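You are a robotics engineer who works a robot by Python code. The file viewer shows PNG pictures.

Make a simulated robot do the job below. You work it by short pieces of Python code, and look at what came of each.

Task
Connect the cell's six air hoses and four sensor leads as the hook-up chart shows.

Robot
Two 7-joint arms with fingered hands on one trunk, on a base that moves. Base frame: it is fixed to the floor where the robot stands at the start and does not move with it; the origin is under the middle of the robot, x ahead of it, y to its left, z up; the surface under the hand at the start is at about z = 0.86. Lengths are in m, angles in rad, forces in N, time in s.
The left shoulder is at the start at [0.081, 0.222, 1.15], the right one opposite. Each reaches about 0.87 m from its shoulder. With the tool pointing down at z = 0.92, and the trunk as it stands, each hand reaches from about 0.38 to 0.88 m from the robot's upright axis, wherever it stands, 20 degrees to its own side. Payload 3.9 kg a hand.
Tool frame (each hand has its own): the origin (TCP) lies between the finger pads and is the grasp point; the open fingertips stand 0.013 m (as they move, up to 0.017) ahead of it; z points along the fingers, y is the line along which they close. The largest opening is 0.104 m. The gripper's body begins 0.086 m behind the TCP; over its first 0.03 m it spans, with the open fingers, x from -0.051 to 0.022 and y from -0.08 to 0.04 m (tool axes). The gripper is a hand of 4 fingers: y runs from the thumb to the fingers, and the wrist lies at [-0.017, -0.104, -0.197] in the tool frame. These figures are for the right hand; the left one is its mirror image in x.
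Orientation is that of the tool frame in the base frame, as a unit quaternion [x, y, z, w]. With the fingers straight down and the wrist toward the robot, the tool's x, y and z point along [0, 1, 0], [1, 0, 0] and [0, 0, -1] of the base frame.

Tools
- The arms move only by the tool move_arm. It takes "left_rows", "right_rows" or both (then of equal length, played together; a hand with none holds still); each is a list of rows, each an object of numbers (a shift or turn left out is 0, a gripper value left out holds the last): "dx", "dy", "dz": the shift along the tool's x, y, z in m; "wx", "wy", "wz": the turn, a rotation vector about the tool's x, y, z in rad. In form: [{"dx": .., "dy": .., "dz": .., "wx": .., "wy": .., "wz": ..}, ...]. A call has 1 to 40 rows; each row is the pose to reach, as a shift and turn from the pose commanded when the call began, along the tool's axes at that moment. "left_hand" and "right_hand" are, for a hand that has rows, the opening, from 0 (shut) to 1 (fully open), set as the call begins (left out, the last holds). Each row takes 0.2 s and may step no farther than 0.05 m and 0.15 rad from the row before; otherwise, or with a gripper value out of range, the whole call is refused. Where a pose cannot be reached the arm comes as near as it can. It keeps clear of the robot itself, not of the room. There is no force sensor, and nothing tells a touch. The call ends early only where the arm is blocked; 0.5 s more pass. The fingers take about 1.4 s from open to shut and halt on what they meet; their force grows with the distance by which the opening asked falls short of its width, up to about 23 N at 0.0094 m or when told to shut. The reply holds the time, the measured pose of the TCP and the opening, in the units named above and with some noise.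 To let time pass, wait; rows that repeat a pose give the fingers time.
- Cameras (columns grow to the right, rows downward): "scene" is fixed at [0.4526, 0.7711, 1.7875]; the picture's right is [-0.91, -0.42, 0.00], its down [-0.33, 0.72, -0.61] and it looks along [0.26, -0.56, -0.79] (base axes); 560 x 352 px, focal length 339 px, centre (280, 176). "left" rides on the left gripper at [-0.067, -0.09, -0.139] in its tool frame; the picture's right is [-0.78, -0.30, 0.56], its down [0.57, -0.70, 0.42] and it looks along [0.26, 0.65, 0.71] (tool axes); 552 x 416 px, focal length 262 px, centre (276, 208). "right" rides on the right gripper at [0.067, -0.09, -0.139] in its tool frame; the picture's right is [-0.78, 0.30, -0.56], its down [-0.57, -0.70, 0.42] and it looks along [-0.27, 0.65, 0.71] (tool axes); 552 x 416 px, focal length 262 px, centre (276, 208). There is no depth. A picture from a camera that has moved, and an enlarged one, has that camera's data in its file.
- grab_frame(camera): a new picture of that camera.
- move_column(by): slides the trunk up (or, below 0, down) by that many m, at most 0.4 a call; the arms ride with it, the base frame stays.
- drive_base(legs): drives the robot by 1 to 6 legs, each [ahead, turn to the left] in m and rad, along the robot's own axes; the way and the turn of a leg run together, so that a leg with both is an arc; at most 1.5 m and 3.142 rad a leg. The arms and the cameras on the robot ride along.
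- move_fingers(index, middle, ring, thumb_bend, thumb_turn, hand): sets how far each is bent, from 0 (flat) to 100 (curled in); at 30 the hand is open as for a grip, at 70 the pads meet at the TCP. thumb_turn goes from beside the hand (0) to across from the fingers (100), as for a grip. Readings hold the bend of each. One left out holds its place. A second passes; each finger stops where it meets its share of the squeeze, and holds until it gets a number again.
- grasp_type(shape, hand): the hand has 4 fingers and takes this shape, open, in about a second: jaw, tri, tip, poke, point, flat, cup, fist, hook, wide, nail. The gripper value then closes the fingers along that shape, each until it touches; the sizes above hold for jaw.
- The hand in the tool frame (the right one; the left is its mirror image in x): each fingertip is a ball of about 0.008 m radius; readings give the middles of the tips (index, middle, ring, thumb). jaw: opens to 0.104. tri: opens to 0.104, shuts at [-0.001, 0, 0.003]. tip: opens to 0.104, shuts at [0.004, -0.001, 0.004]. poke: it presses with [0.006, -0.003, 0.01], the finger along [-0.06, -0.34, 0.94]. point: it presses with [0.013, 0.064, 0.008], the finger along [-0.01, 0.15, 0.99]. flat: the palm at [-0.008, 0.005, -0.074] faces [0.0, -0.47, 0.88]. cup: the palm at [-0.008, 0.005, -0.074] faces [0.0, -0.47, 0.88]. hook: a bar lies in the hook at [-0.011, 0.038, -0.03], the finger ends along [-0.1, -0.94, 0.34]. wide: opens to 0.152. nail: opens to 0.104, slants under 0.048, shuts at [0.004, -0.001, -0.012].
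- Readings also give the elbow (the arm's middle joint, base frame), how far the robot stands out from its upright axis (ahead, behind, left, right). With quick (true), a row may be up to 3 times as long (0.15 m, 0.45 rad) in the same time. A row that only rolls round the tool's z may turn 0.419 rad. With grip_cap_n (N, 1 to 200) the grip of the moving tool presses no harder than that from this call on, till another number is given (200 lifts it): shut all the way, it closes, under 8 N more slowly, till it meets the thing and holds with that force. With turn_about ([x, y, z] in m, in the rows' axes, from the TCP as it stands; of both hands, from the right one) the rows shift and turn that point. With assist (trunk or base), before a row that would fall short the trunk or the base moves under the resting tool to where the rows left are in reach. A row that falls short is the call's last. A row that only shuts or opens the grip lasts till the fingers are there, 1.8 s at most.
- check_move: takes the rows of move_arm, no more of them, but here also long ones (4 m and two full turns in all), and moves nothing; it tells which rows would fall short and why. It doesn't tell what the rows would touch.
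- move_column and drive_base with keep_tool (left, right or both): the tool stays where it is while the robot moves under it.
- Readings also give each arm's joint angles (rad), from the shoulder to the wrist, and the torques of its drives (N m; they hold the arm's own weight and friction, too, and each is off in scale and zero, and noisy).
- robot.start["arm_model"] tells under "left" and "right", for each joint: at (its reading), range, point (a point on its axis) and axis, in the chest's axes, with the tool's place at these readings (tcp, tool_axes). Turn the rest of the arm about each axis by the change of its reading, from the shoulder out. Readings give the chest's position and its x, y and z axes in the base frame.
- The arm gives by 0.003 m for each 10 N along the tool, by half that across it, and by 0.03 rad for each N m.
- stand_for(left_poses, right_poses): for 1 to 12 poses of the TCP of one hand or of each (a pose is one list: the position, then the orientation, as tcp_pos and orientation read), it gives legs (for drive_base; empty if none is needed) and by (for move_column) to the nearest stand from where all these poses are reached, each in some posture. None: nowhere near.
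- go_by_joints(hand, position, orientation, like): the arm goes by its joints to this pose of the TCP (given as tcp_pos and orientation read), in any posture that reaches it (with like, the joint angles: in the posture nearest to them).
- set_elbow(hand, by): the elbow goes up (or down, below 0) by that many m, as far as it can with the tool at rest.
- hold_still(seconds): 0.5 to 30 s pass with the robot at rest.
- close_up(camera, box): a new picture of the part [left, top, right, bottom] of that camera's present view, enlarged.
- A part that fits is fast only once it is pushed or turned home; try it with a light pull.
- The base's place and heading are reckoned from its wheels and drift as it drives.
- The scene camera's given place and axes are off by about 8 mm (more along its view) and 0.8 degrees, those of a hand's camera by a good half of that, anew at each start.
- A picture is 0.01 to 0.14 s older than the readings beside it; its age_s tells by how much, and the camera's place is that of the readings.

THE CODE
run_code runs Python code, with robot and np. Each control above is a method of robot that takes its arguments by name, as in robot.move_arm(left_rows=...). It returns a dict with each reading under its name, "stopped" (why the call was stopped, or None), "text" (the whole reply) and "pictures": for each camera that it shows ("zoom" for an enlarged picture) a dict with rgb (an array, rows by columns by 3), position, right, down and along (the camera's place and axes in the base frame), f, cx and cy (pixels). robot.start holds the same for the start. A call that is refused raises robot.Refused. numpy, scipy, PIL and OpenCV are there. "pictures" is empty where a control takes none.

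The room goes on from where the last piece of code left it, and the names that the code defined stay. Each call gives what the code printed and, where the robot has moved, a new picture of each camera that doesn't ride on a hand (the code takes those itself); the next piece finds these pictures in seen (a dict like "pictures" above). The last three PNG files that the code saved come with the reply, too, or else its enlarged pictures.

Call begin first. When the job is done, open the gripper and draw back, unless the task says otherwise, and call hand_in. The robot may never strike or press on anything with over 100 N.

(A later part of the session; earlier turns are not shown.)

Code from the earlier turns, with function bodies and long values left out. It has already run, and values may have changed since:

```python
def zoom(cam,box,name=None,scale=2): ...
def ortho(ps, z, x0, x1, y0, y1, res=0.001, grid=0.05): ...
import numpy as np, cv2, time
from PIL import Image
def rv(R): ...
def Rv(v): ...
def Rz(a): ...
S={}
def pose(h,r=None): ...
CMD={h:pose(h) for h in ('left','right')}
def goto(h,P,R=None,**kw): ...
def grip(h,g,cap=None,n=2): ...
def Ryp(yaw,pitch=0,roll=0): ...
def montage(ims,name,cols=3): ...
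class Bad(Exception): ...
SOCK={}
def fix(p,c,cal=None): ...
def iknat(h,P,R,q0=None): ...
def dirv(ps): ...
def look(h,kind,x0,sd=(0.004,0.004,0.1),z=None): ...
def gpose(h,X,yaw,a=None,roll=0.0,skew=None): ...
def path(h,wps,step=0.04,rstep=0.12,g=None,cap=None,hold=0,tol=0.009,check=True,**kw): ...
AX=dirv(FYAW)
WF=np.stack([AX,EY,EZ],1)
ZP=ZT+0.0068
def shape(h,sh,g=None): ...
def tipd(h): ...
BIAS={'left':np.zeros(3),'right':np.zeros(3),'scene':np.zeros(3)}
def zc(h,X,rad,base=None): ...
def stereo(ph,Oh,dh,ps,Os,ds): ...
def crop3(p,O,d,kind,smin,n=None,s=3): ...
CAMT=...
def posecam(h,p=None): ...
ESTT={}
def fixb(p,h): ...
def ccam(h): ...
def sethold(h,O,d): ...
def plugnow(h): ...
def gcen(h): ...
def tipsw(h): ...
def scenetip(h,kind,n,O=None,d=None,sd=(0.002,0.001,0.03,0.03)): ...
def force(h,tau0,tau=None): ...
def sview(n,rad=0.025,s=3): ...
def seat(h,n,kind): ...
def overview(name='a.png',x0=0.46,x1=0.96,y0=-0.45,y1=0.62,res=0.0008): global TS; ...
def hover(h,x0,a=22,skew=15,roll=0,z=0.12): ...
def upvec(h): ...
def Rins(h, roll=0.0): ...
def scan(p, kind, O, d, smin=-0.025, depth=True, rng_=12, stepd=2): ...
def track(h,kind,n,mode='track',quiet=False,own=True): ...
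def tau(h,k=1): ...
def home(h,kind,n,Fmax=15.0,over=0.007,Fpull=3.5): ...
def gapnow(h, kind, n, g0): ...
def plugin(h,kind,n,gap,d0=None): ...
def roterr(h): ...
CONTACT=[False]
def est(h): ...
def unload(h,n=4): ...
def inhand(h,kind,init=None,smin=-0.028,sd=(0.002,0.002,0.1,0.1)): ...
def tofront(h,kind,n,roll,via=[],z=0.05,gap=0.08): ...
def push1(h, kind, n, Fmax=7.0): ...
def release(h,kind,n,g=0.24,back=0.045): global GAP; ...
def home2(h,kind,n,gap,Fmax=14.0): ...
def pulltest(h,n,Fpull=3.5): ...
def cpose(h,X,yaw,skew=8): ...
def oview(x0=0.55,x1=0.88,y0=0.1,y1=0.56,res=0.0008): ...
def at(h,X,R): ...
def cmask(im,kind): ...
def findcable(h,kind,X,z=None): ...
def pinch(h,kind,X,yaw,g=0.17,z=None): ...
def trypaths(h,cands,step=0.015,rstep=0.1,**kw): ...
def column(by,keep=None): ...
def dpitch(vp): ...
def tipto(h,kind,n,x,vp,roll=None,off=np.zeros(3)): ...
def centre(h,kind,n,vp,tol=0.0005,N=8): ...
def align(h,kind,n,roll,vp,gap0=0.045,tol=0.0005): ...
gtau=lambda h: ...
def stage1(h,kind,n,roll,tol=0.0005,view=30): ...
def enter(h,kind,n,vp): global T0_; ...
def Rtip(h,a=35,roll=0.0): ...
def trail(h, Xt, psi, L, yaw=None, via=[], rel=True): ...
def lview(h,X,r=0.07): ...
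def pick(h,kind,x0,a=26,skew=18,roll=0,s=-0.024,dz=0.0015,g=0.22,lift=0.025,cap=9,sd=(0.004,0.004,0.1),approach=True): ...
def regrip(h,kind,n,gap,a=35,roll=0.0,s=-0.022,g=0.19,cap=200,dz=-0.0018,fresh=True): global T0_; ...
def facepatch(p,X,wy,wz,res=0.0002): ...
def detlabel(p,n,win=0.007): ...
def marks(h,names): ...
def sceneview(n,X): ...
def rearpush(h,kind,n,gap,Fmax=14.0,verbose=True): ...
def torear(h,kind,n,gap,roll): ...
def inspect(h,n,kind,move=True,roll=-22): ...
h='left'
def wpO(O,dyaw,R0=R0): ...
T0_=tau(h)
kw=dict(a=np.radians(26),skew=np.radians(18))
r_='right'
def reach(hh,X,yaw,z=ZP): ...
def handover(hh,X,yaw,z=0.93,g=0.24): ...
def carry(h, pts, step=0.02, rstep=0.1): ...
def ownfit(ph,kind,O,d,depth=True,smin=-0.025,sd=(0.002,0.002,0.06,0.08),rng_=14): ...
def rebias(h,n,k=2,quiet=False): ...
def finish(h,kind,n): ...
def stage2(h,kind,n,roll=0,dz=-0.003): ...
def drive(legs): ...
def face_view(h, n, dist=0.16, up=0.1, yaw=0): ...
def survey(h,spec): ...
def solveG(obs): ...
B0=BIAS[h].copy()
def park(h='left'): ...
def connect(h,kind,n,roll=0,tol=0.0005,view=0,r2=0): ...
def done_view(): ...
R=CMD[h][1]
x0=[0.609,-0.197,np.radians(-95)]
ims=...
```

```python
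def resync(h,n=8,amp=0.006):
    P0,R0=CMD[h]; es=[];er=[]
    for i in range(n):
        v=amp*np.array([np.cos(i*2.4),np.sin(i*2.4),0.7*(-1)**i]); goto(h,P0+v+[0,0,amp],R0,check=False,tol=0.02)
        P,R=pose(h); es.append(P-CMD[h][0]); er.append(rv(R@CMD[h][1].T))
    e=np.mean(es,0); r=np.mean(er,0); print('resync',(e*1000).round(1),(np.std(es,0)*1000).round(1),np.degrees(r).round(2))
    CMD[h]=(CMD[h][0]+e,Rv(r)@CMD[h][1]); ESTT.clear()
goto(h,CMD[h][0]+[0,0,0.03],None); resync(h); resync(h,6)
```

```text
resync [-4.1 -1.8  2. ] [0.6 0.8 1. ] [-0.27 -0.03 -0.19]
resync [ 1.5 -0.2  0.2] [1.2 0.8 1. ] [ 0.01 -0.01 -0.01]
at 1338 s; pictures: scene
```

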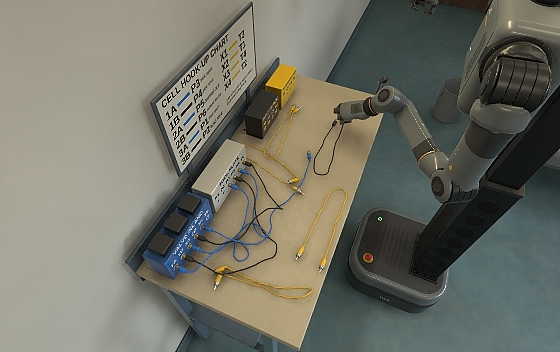

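```python
O0,d0=plugnow(h)
carry(h,[([0.625,-0.30,0.925],-100),([0.63,-0.39,0.935],-110)],step=0.012)
o1=ortho([fix(zoom('scene',b),'scene') for b in ([240,65,400,166],[240,120,400,221])],ZP,0.48,0.86,-0.42,0.2,0.0008)
carry(h,[([0.66,-0.33,1.04],-105),([0.68,-0.12,1.10],-95),([0.68,0.12,1.08],-60),([0.67,0.30,1.0],-25),([0.68,0.35,0.98],-8)],step=0.018)
column(-0.05,keep='left'); resync(h)
im,sc=inhand(h,'k'); montage([im,ccam(h)['rgb']],'b.png',2); Image.fromarray(o1).save('c.png')
overview()
```

```text
resync [ 0.2  0.2 -0.2] [0.8 0.6 0.6] [-0.04  0.02 -0.01]
inhand sc 0.54 O_tool [-22.9 -11.8   0.9] d_tool [-0.85 -0.35  0.38] yaw,pitch [-6.4  1.9] grip s -24.2 tips above axis 4.3 tipd 25.6
at 1359 s; pictures: scene, b.png, c.png, a.png
```

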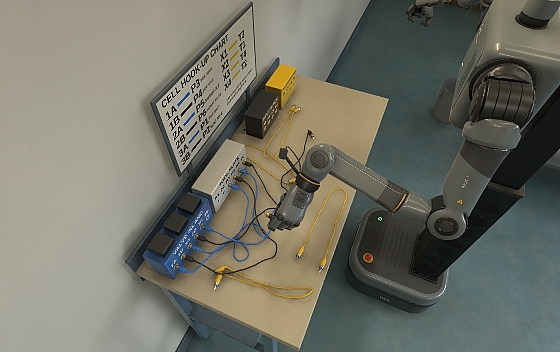

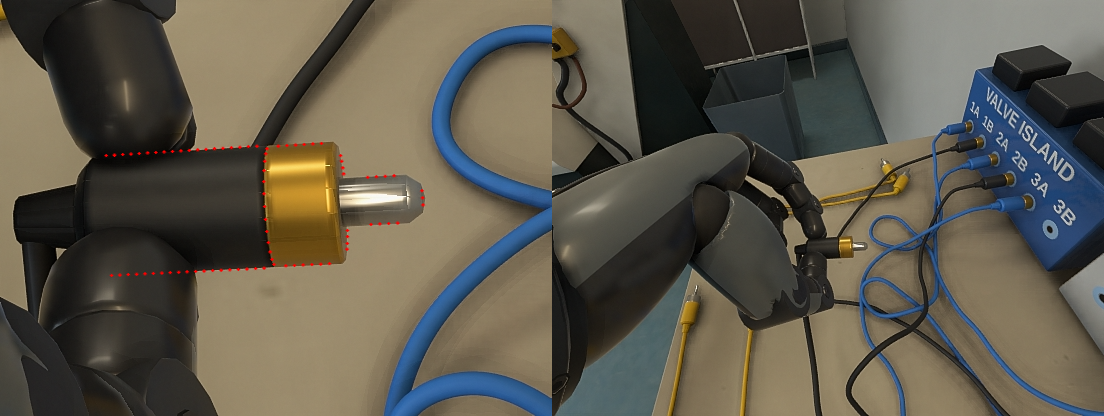

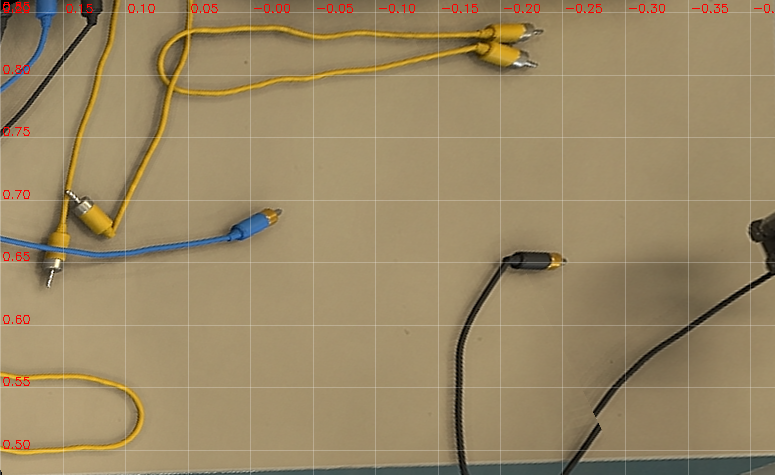

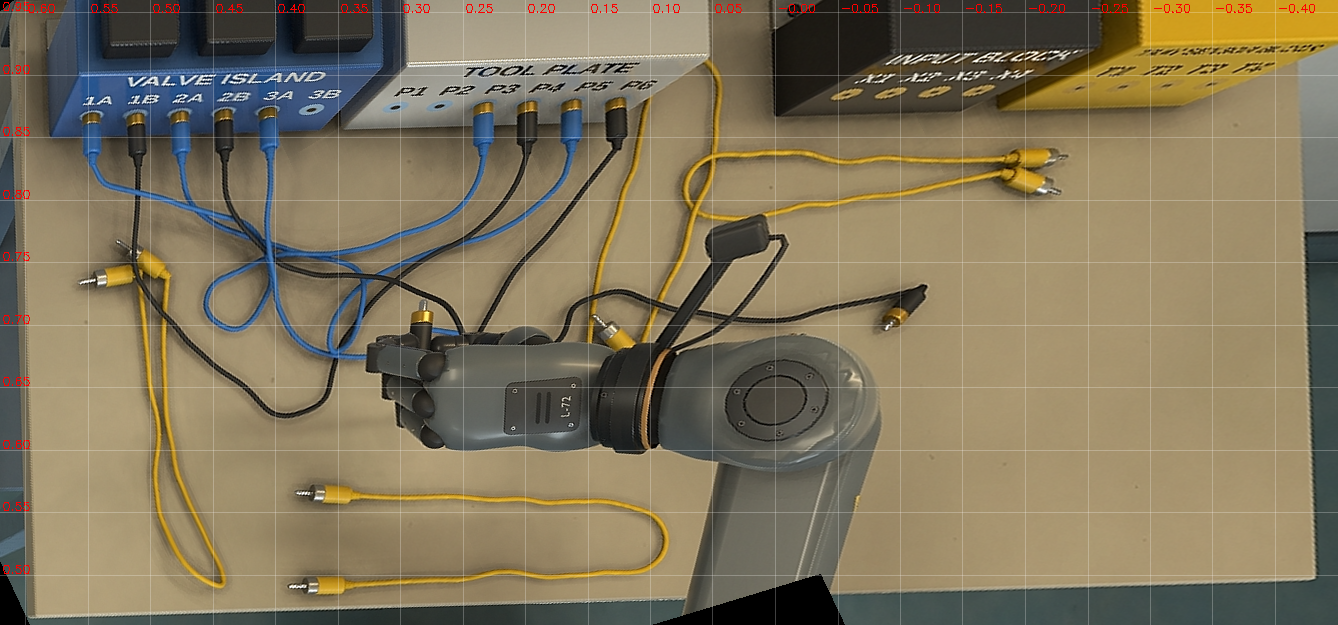

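```python
stage2.__defaults__=(0,-0.002)
tofront(h,'k','3B',14,z=0.035,gap=0.07)
connect(h,'k','3B',14,view=0)
```

```text
vp 0
bias [-1.   1.3  0.9] 4 maxres 0.25
   stereo dir [ 3.9 -0.6] size-depth diff -0.3
tip [-44.2   3.8  -0.4] dir [3.1 0.2] sc 0.50 0.57 ns 4 res [0.2 0.1 0. ] hold [-23.4 -11.6   0.8] tipd 25.9
tip [-15.7   2.7  -1. ] dir [ 1.3 -1.5] sc 0.52 0.47 ns 4 res [ 0.7  1.8 -0.5] hold [-23.3 -11.5   1. ] tipd 25.9
   centre [-2.7  1.4  0.4] 0.52
   centre [-4.4 -0.7  1.1] 0.53
   centre [-3.7 -0.1 -0.8] 0.53
   centre [-3.   0.2  0.1] 0.52
  in 0.9 side 0.1 sc 0.52 hand [ 0.9  0.3 -0. ] F [ 0.3 -1.4  0.6]
  in 1.0 side 0.0 sc 0.49 hand [ 1.6  0.1 -0.2] F [ 1.3 -1.5  0.6]
  in 1.6 side 0.0 sc 0.45 hand [ 3.1  0.2 -0.1] F [ 2.6 -0.8  0.5]
  in 2.3 side 0.1 sc 0.43 hand [4.2 1.  0.4] F [ 2.5 -0.4  0.8]
  push1 [(-5.6, 2.5), (-4.9, 3.4), (-2.9, 5.2), (-2.0, 5.8), (-0.9, 7.1)] [ 7.1 -0.5  0.6]
bias [-1.2  2.8 -0.3] 3 maxres 0.13
SEAT 3B [-5.7  0.8 -0.4] [-3.1  1.1] sc 0.60
bias [0.1 2.9 0.3] 2 maxres 0.10
  tips off [-0.2  0.4 -0.2]
  gripped 16.7 [ 0.4  0.4 -0.6]
  lost sight 0.2955582855742766
  gap/dir/F -5.5/(-3,5)/0 -5.5/(-3,4)/2 -4.8/(-3,3)/5 -4.5/(-4,6)/8 -4.0/(-2,5)/8 -4.0/(-1,2)/10 -3.7/(-1,1)/12 -0.3/(-2,5)/10 -0.5/(2,10)/5 0.1/(3,7)/0 -0.3/(3,5)/1 -0.8/(1,6)/-0 -0.2/(3,3)/0 0.2/(2,5)/1 0.2/(2,5)/-1 F [-1.3 -1.   1.7] sc 0.30
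pushed 0.2 False 9.5
Traceback (most recent call last):
  File "code161", line 3, in <module>
    connect(h,'k','3B',14,view=0)
    ~~~~~~~^^^^^^^^^^^^^^^^^^^^^^
  File "code155", line 3, in connect
    ims+=stage2(h,kind,n,r2); montage(ims,'a.png',3)
         ~~~~~~^^^^^^^^^^^^^
  File "code139", line 8, in stage2
    if not ok: montage(ims+[sview(n)],'a.png',3); raise Bad('not home')
                                                  ^^^^^^^^^^^^^^^^^^^^^
Bad: not home
at 1395 s; pictures: scene, a.png
```

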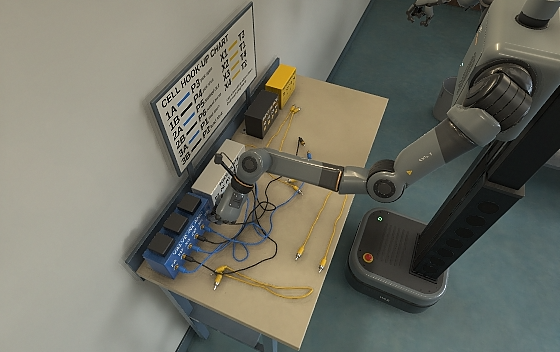

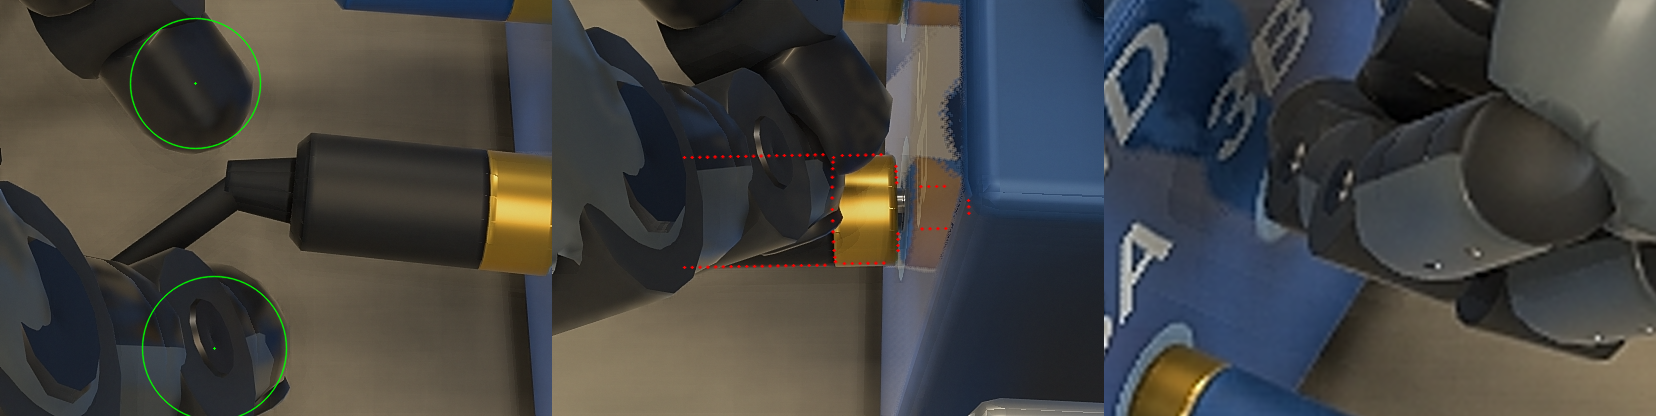

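```python
CONTACT[0]=False
goto(h,CMD[h][0]+[0,0,0.012]-0.006*AX,None,check=False,tol=0.02); goto(h,CMD[h][0]+[0,0,0.015]-0.04*AX,None,step=0.015)
def rearpush(h,kind,n,gap,Fmax=14.0,verbose=True):
    CONTACT[0]=True; d=AX; hi=0; log=[]; Fm=0
    for k in range(22):
        O,d2,sc,im=plugin(h,kind,n,gap,d); F=force(h,T0_); Fm=max(Fm,F[0])
        if sc>0.36: d=d2; gap=(O-SOCK[n])@AX
        ang=np.degrees(np.linalg.norm(np.cross(d,AX))); s=(tipsw(h)[[0,3]].mean(0)-SOCK[n])@AX-gap
        log.append('%.1f/(%.0f,%.0f)/%.0f'%(gap*1000,*np.degrees(d@WF)[1:],F[0]))
        if sc<0.33 and k>0: print('  lost sight',sc); break
        if s>-0.029 or (Fm>8 and F[0]<3): print('  slipped past, s %.1f'%(s*1000)); break
        if F[0]>Fmax-1.5 and gap>-0.0008 and ang<3.2: hi+=1
        if hi>=2 or F[0]>Fmax+9 or np.hypot(F[1],F[2])>10: break
        lat=d-AX*(d@AX)
        mv=0.019*lat if ang>1.3 else 0*lat
        if mv[2]>0.0008: mv[2]=0.0008
        if np.linalg.norm(mv)>0.003: mv*=0.003/np.linalg.norm(mv)
        fwd=(0.003 if F[0]<6 else 0.002) if F[0]<Fmax-3 else (0.0012 if F[0]<Fmax else (0.001 if gap<-0.0008 and ang<3.5 else 0))
        if ang>5 and F[0]>5: fwd*=0.4
        goto(h,CMD[h][0]+mv+fwd*AX,CMD[h][1],check=False,tol=0.022)
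    print('  gap/dir/F',' '.join(log),'F',F.round(1),'sc %.2f'%sc)
    return im,gap,hi>=2
stage2.__defaults__=(0,-0.003)
GAP=(-0.0003,0.5)
try: ims=stage2(h,'k','3B',0,dz=-0.004); montage(ims,'a.png',3)
except Bad as e: print(e)
```

```text
bias [-0.3  2.4 -0.1] 2 maxres 0.10
  tips off [-0.2  0.1 -0.7]
  gripped 16.5 [-0.3 -0.4 -0.2]
  gap/dir/F -1.1/(1,6)/-0 -0.5/(0,4)/4 -1.1/(-2,5)/7 -0.5/(-1,3)/6 -0.7/(-2,2)/9 0.2/(-2,3)/11 0.5/(-1,2)/14 0.2/(-3,4)/15 0.5/(-1,1)/15 F [15.4 -2.5  1.9] sc 0.54
pushed 0.5 True 17.7
bias [-0.1  2.6  0. ] 2 maxres 0.05
SEAT 3B [ 0.4 -0.1  0.7] [-1.7  3.5] sc 0.51
INSPECT 3B gap 0.33 dir [-0.8  3. ] sc 0.57
at 1417 s; pictures: scene, a.png
```

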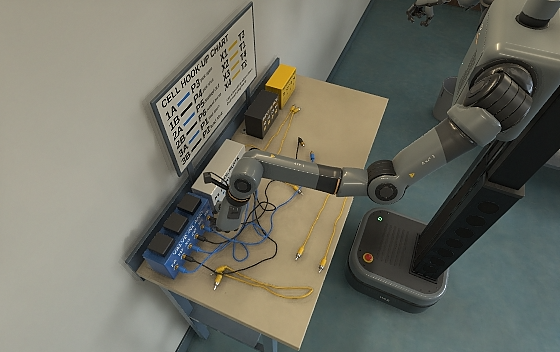

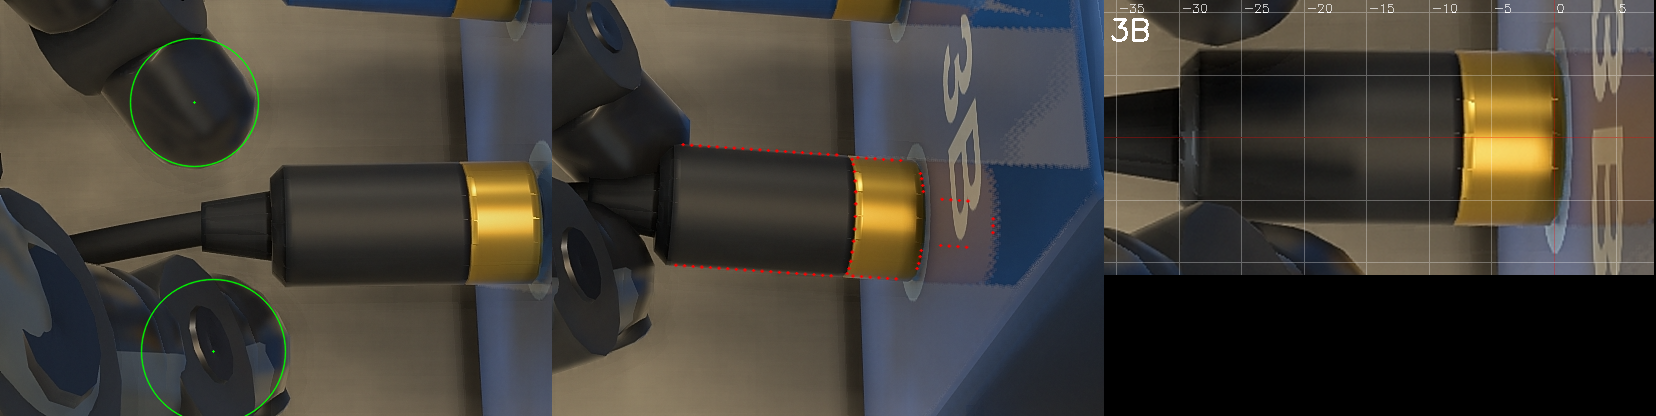

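```python
done_view()
```

```text
at 1425 s; pictures: scene, a.png
```

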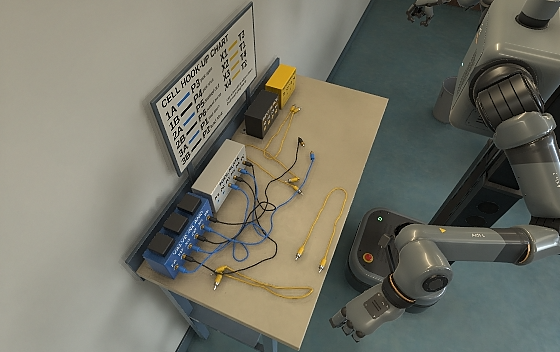

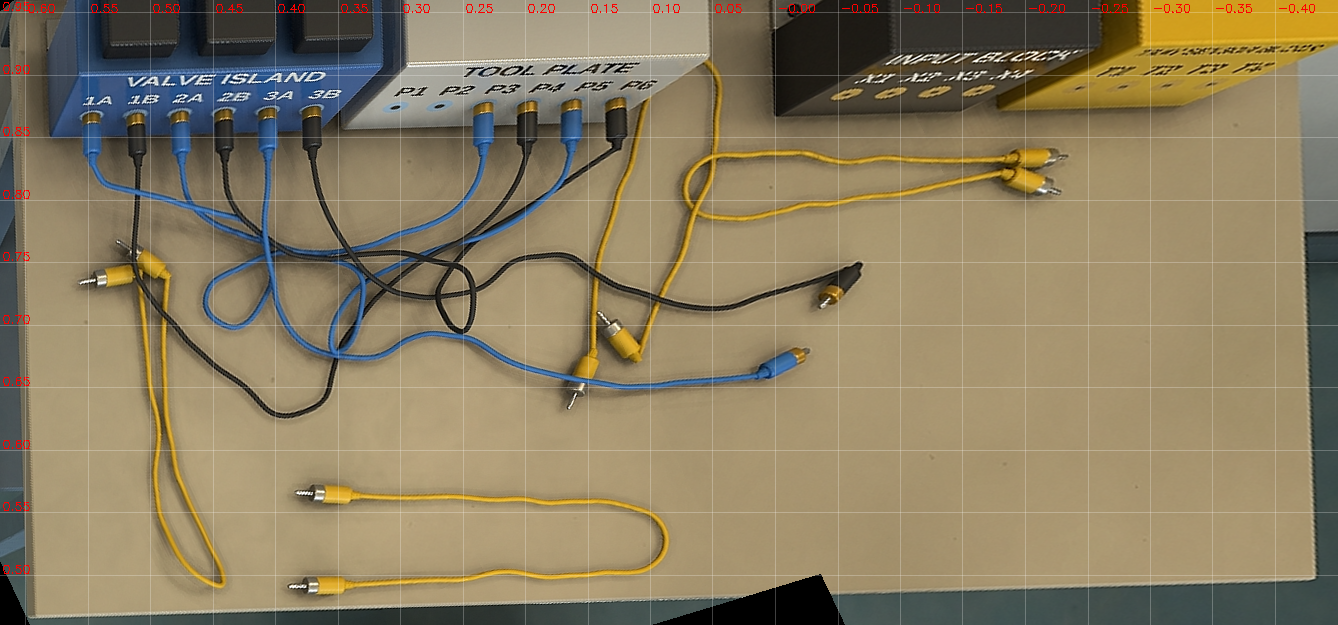

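```python
def pinch(h,kind,X,yaw,g=0.17,z=None):
    X=np.array([X[0],X[1],ZP])
    goto(h,*cpose(h,X-0.035*dirv(yaw)+[0,0,0.05],yaw),g=g,cap=200)
    c,ps,im=findcable(h,kind,X,z); ps=yaw+((ps-yaw+np.pi/2)%np.pi-np.pi/2); print('cable',c,np.degrees(ps).round(1))
    X=np.r_[c,ZP]
    goto(h,*cpose(h,X+[0,0,0.02],ps),step=0.02); e=tipsw(h)[[0,3]].mean(0)-X; X[:2]-=0.8*e[:2]
    dz=0.0005
    for i in range(3):
        goto(h,*cpose(h,X+[0,0,dz],ps),step=0.007); t=(tipsw(h)[[0,3],2]-ZP); print('  tips',(t*1000).round(1))
        if t.mean()<0.0026: break
        dz-=0.0012
    i1=zc(h,X,0.04)['rgb']
    grip(h,0.0,cap=5,n=4)
    goto(h,*cpose(h,X+[0,0,0.022],ps),step=0.006); print('  tipd',tipd(h))
    ims=[im,i1,zc(h,gcen(h),0.04)['rgb']]
    if tipd(h)<13: montage(ims,'a.png',3); raise Bad('missed')
    return ims
def letgo(h,up=0.06):
    grip(h,0.22,cap=200,n=4); goto(h,CMD[h][0]+[0,0,up],None,step=0.012)
path(h,[cpose(h,[0.6,0.3,ZP+0.16],np.radians(-40)),cpose(h,[0.71,0.07,ZP+0.10],np.radians(-85))],step=0.04)
ims=pinch(h,'k',[0.715,0.03],np.radians(-80))
R=CMD[h][1]
path(h,[at(h,[0.745,0.06,ZP+0.025],R),at(h,[0.762,0.10,ZP+0.02],Rz(-0.2)@R)],step=0.006)
letgo(h)
Image.fromarray(ortho([ccam(h)],ZP,0.62,0.86,-0.16,0.12,0.0005)).save('b.png'); montage(ims,'a.png',3)
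```

```text
cable [0.715  0.0298] -77.3
  tips [0.1 0.9]
  tipd 15.2
at 1441 s; pictures: scene, b.png, a.png
```

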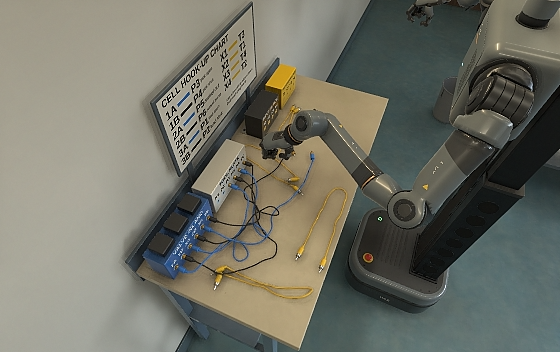

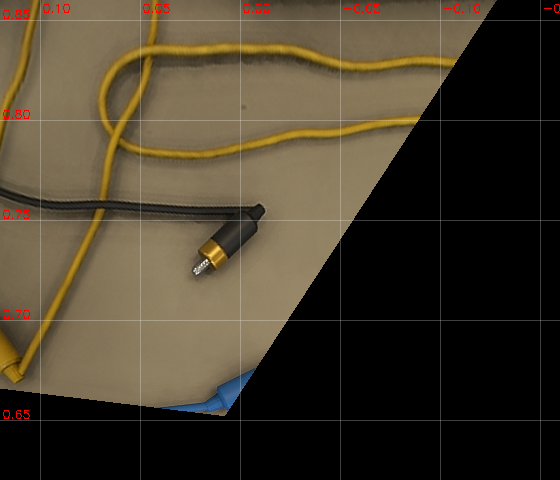

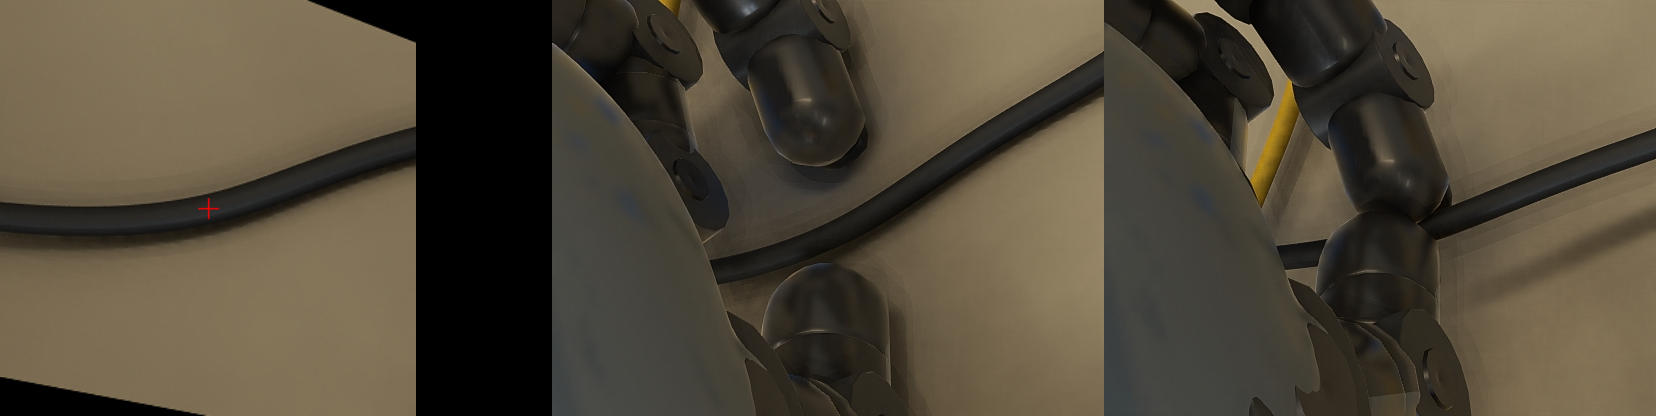

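```python
park()
x0=[0.738,0.008,np.radians(135)]
w=[hover(r_,[0.62,-0.45,np.radians(70)],a=26,skew=5,z=0.17),hover(r_,x0,a=26,skew=5,z=0.10)]
path(r_,w,step=0.04); resync(r_); resync(r_,6)
for X,yaw in (([0.70,-0.08],-135),([0.72,-0.09],-120),([0.73,-0.09],-105)):
    P,R=gpose(r_,np.r_[X,ZP],np.radians(yaw),**kw); q,e,mg=iknat(r_,P,R,np.array(S['right_joint angles'])); print(X,yaw,'%.3f %.2f'%(e,mg),reach(r_,X,yaw),(P+R@[-0.017,-0.104,-0.197]).round(3),(P+R@CAMT[r_][0]).round(3))
x,sc,im=look(r_,'k',np.array(x0)); print(x,np.degrees(x[2]),sc); montage([im,ccam(r_)['rgb']],'a.png',2)
```

```text
resync [ 1.3 -1.5 -2.7] [1.  0.7 1.1] [-0.11  0.16 -0.07]
resync [ 0.9 -0.4 -0.7] [1.4 0.5 1. ] [-0.    0.    0.03]
[0.7, -0.08] -135 0.117 0.00 trunk [ 0.836 -0.127  1.024] [ 0.739 -0.161  1.009]
[0.72, -0.09] -120 0.205 0.00 trunk [ 0.863 -0.1    1.024] [ 0.778 -0.158  1.009]
[0.73, -0.09] -105 0.260 0.00 trunk [ 0.871 -0.063  1.024] [ 0.804 -0.14   1.009]
[0.7379 0.004  2.3416] 134.16161789891254 0.44595296325401995
at 1460 s; pictures: scene, a.png
```

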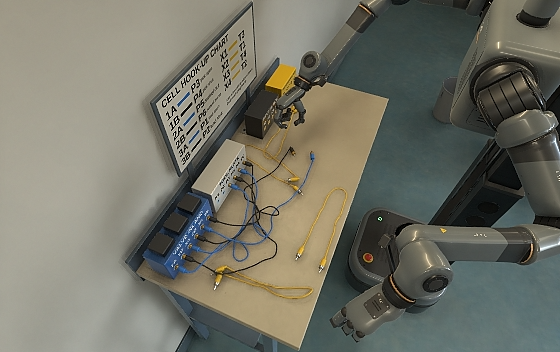

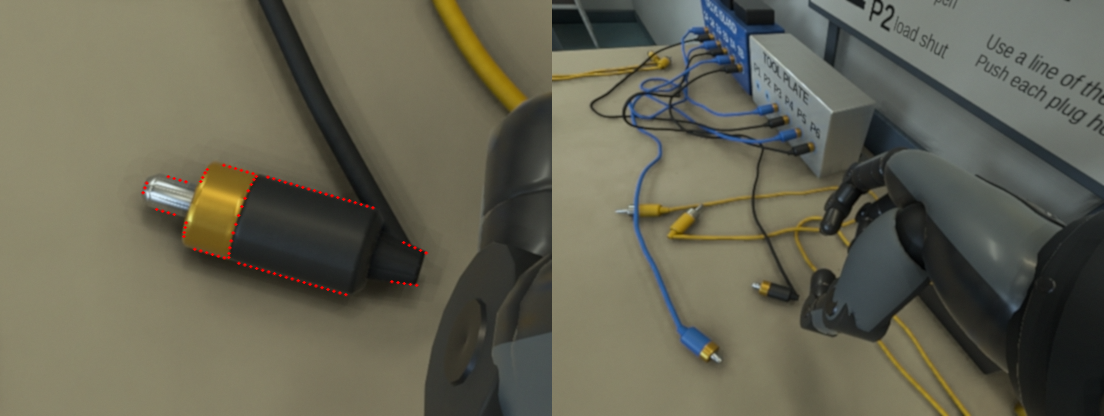

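```python
for X,yaw in (([0.59,0.02],-160),([0.59,0.02],-145),([0.59,0.0],-135)):
    P,R=gpose(r_,np.r_[X,ZP],np.radians(yaw),a=np.radians(26),skew=np.radians(18)); q,e,mg=iknat(r_,P,R,np.array(S['right_joint angles'])); print(X,yaw,'%.3f %.2f'%(e,mg),reach(r_,X,yaw))
try:
    ims=pick(r_,'k',x,skew=3,s=-0.010,g=0.2); montage(ims+[ccam(r_)['rgb']],'a.png',2)
except Bad as e: print('BAD',e)
```

```text
[0.59, 0.02] -160 0.000 0.55 ok
[0.59, 0.02] -145 0.000 0.34 ok
[0.59, 0.0] -135 0.000 0.26 ok
seen [0.7376 0.0034] 134.0 sc 0.45
  down [0.7 0.7 2.5] [4.1 0.9]
  closed 24.1 [3.8 0.5]
inhand sc 0.26 O_tool [11.9 -5.3 -2.9] d_tool [ 0.87 -0.24  0.44] yaw,pitch [144.6  -0.8] grip s -11.7 tips above axis 4.3 tipd 24.6
BAD bad hold
at 1467 s; pictures: scene, a.png
```

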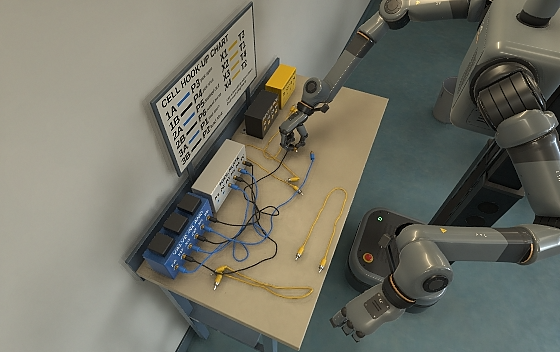

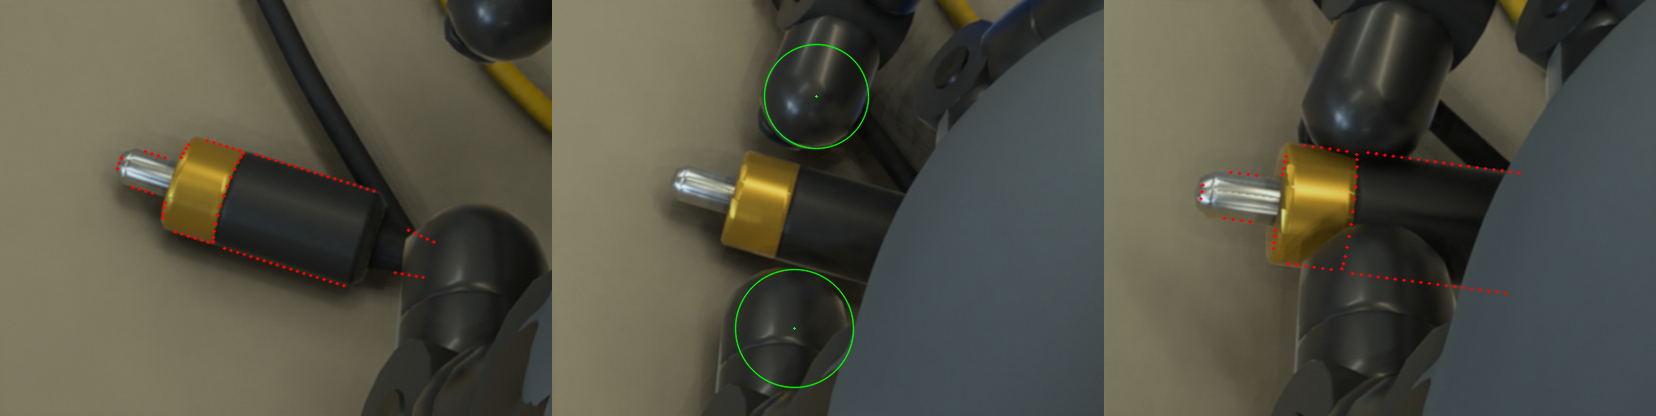

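```python
handover(r_,[0.59,0.01],-143,z=0.92)
i1=ccam(r_)['rgb']
path(r_,[(CMD[r_][0]+[0,0,0.06],CMD[r_][1]),hover(r_,[0.62,-0.3,np.radians(110)],z=0.17),(np.array([0.55,-0.74,1.03]),Ryp(-10,0))],step=0.04)
overview()
```

```text
at 1482 s; pictures: scene, a.png
```

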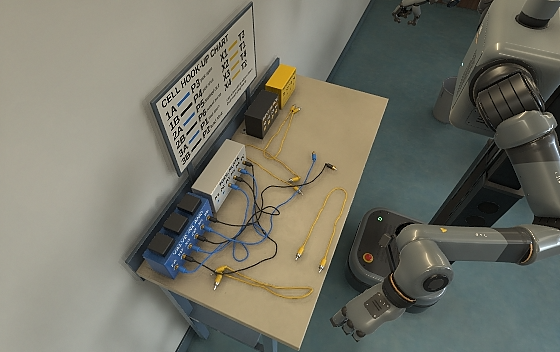

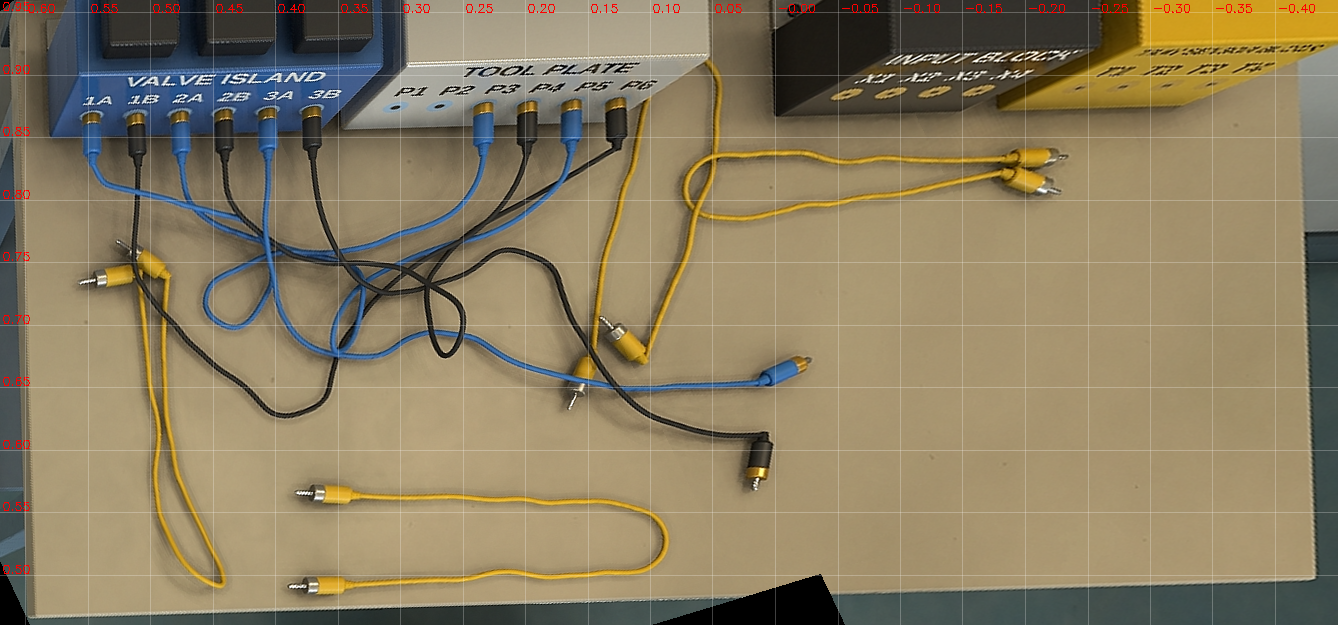

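```python
column(0.04)
x0=[0.592,0.012,np.radians(172)]
w=[hover(h,[0.58,0.36,np.radians(-60)],a=26,skew=18,z=0.16),hover(h,[0.6,0.15,np.radians(-140)],a=26,skew=18,z=0.14),hover(h,x0,a=26,skew=18,z=0.10)]
path(h,w,step=0.04)
try:
    ims=pick(h,'k',x0,sd=(0.005,0.005,0.12)); montage(ims+[ccam(h)['rgb']],'a.png',2)
except Bad as e: print('BAD',e)
```

```text
seen [0.5902 0.0128] 169.3 sc 0.55
  down [-0.3 -1.   2.9] [3.6 2.2]
  closed 24.5 [3.4 3.6]
inhand sc 0.45 O_tool [-22.8 -11.1   1.7] d_tool [-0.85 -0.35  0.38] yaw,pitch [166.8   1.8] grip s -23.3 tips above axis 4.8 tipd 25.3
at 1496 s; pictures: scene, a.png
```

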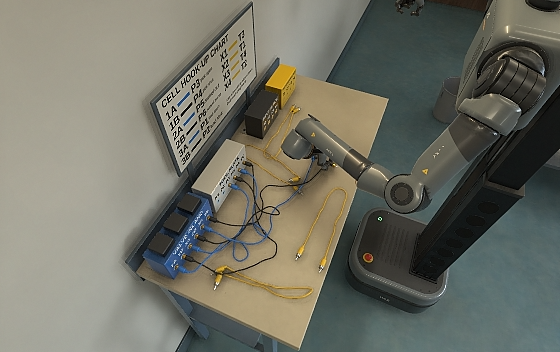

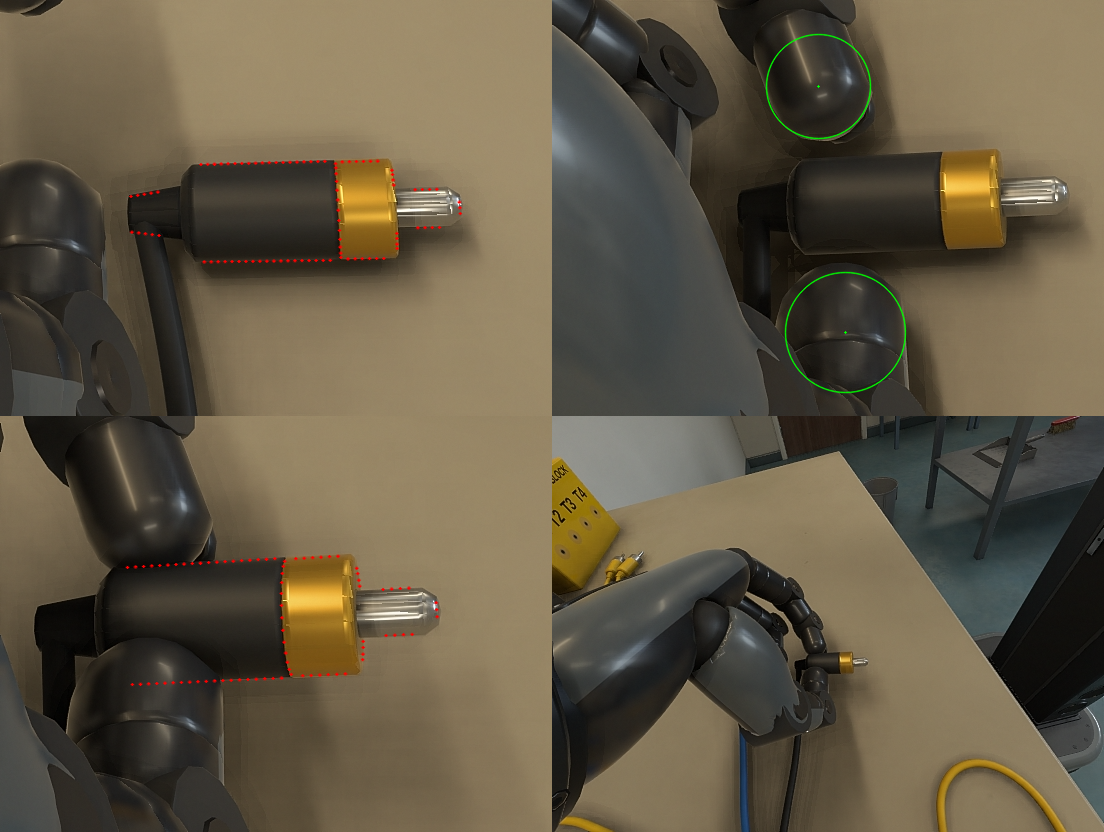

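```python
O0,d0=plugnow(h)
carry(h,[([O0[0],O0[1],0.96],-193),([0.60,0.03,0.98],-110),([0.62,0.12,0.98],-40),([0.63,0.22,0.98],-5)])
column(-0.04,keep='left'); resync(h,6)
im,sc=inhand(h,'k')
tofront(h,'k','P2',-22,z=0.04,gap=0.08)
montage([im,ccam(h)['rgb'],zc('scene',[0.76,0.28,0.9],0.13)['rgb']],'a.png',3)
```

```text
resync [-0.1  0.4 -2. ] [0.5 0.8 1.1] [ 0.07 -0.11  0.3 ]
inhand sc 0.55 O_tool [-23.7 -11.8  -0.1] d_tool [-0.86 -0.34  0.38] yaw,pitch [-4.   2.4] grip s -23.6 tips above axis 3.0 tipd 25.3
at 1513 s; pictures: scene, a.png
```

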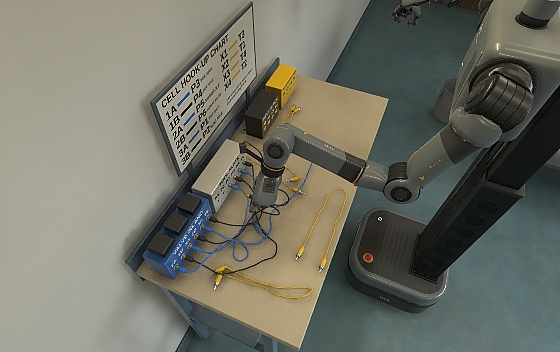

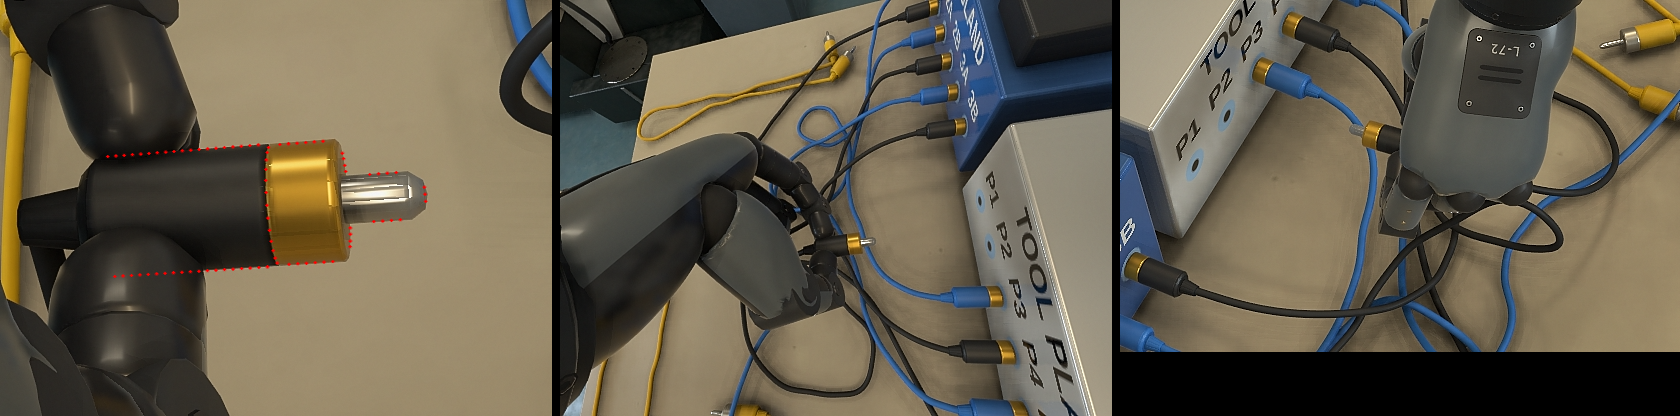

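```python
try: connect(h,'k','P2',-22,view=22,r2=-11)
except Bad as e: print('BAD',e)
```

```text
vp 0
bias [0.4 1.2 1.2] 4 maxres 0.22
   stereo dir [ 0.7 -1.4] size-depth diff -0.8
tip [-43.2  -1.1  -0.9] dir [0.2 1. ] sc 0.48 0.55 ns 6 res [ 0.4  0.3 -0. ] hold [-23.5 -11.    0.5] tipd 24.9
tip [-15.3  -0.7  -0.4] dir [ 0.2 -0.2] sc 0.44 0.45 ns 6 res [ 0.1 -0.   0. ] hold [-23.6 -11.1   0.5] tipd 24.9
   centre [-3.4 -0.8  1.3] 0.45
   centre [-5.2 -0.4 -1.2] 0.45
   centre [-2.9 -1.   0.6] 0.45
   centre [-5.1  0.5 -0.6] 0.45
   centre [-2.9 -0.   0.7] 0.46
  in 1.1 side 0.5 sc 0.43 hand [1.3 0.4 0.3] F [1.1 0.  0.5]
  in 1.4 side 0.3 sc 0.40 hand [2.7 0.5 0.4] F [2.6 0.5 0.2]
  in 1.7 side 0.4 sc 0.38 hand [3.6 0.4 0.7] F [ 1.8 -0.5  1.6]
  in 3.0 side 0.1 sc 0.38 hand [4.9 0.7 0.6] F [ 3.8  0.6 -0.3]
  push1 [(-4.9, 3.8), (-4.3, 5.1), (-2.6, 6.7), (-1.6, 7.9)] [7.9 0.5 0.4]
bias [-0.4  1.4  0.7] 3 maxres 0.25
SEAT P2 [-5.  -0.3 -0.2] [0.9 4.3] sc 0.63
bias [-0.2  2.3  0.9] 4 maxres 0.13
  tips off [-0.6 -0.3  1.2]
  tips off [ 0.  -0.6 -0.1]
  gripped 17.4 [ 1.9 -0.9  0.6]
  gap/dir/F -4.8/(1,7)/2 -5.4/(1,5)/5 -4.7/(-1,5)/8 -5.3/(0,3)/8 -3.9/(0,6)/11 -3.9/(-1,5)/10 -3.9/(-0,3)/11 -1.3/(-1,4)/8 -0.5/(1,-3)/9 0.3/(-1,4)/13 0.5/(-1,4)/13 0.7/(-1,4)/15 0.9/(-2,4)/16 0.6/(-1,4)/16 0.6/(-1,3)/16 -0.3/(-1,2)/16 F [15.7 -3.5  4.5] sc 0.58
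pushed -0.3 True 17.3
bias [-0.6  1.1  0.6] 3 maxres 0.24
SEAT P2 [ 0.2 -0.2  0.2] [-0.2  0.8] sc 0.53
INSPECT P2 gap 0.25 dir [-0.1  3. ] sc 0.52
at 1552 s; pictures: scene, a.png
```

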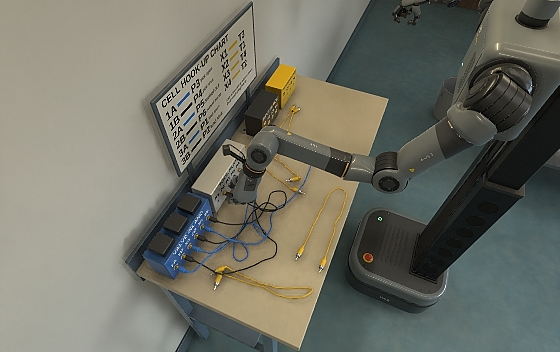

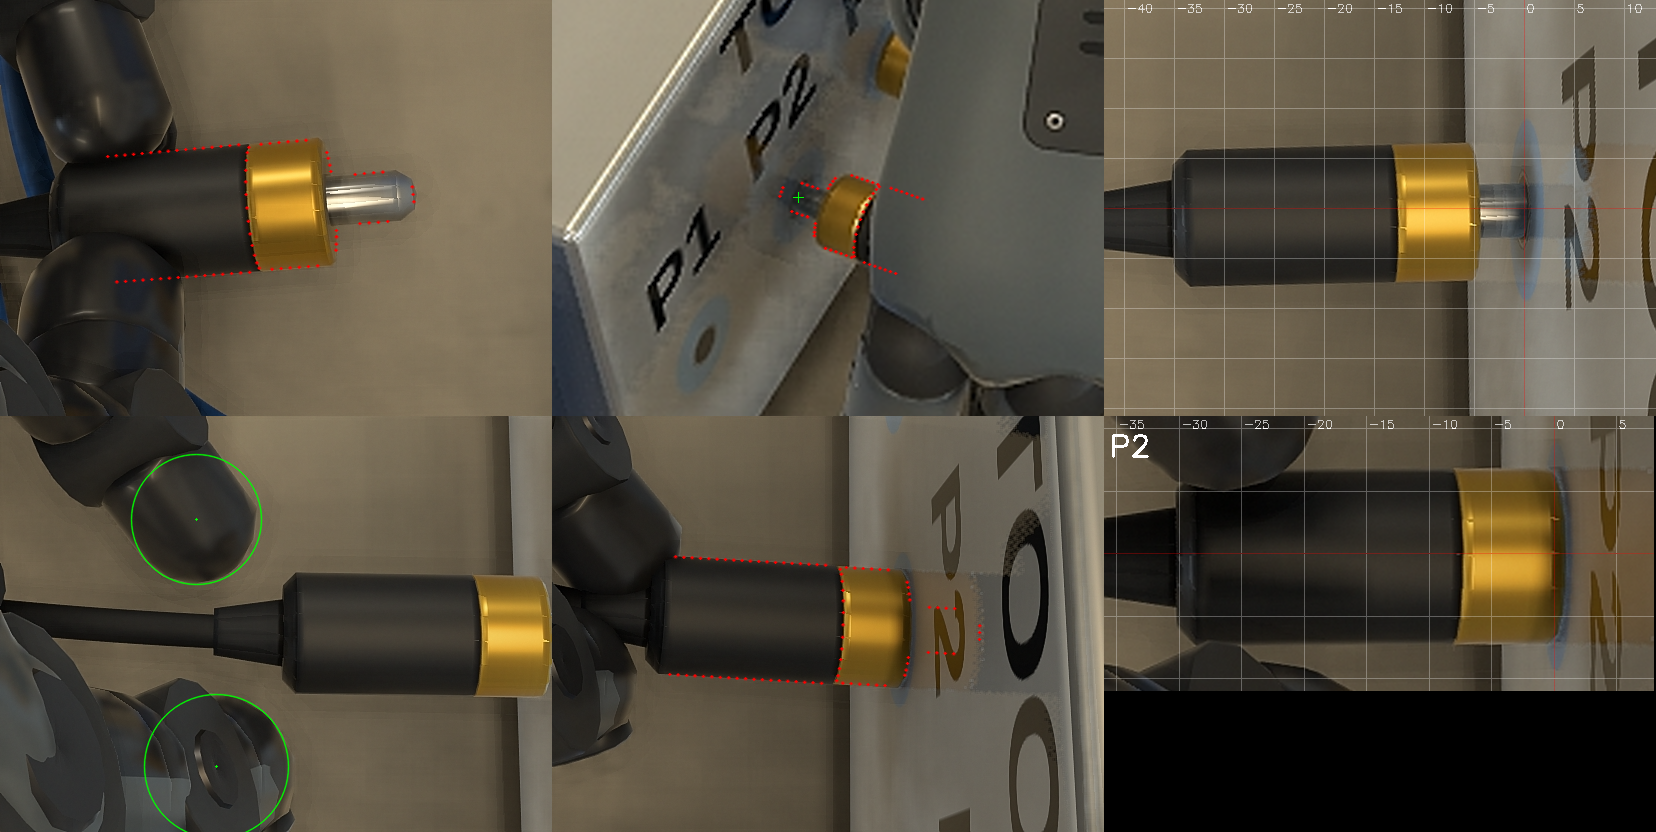

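```python
done_view()
```

```text
at 1560 s; pictures: scene, a.png
```

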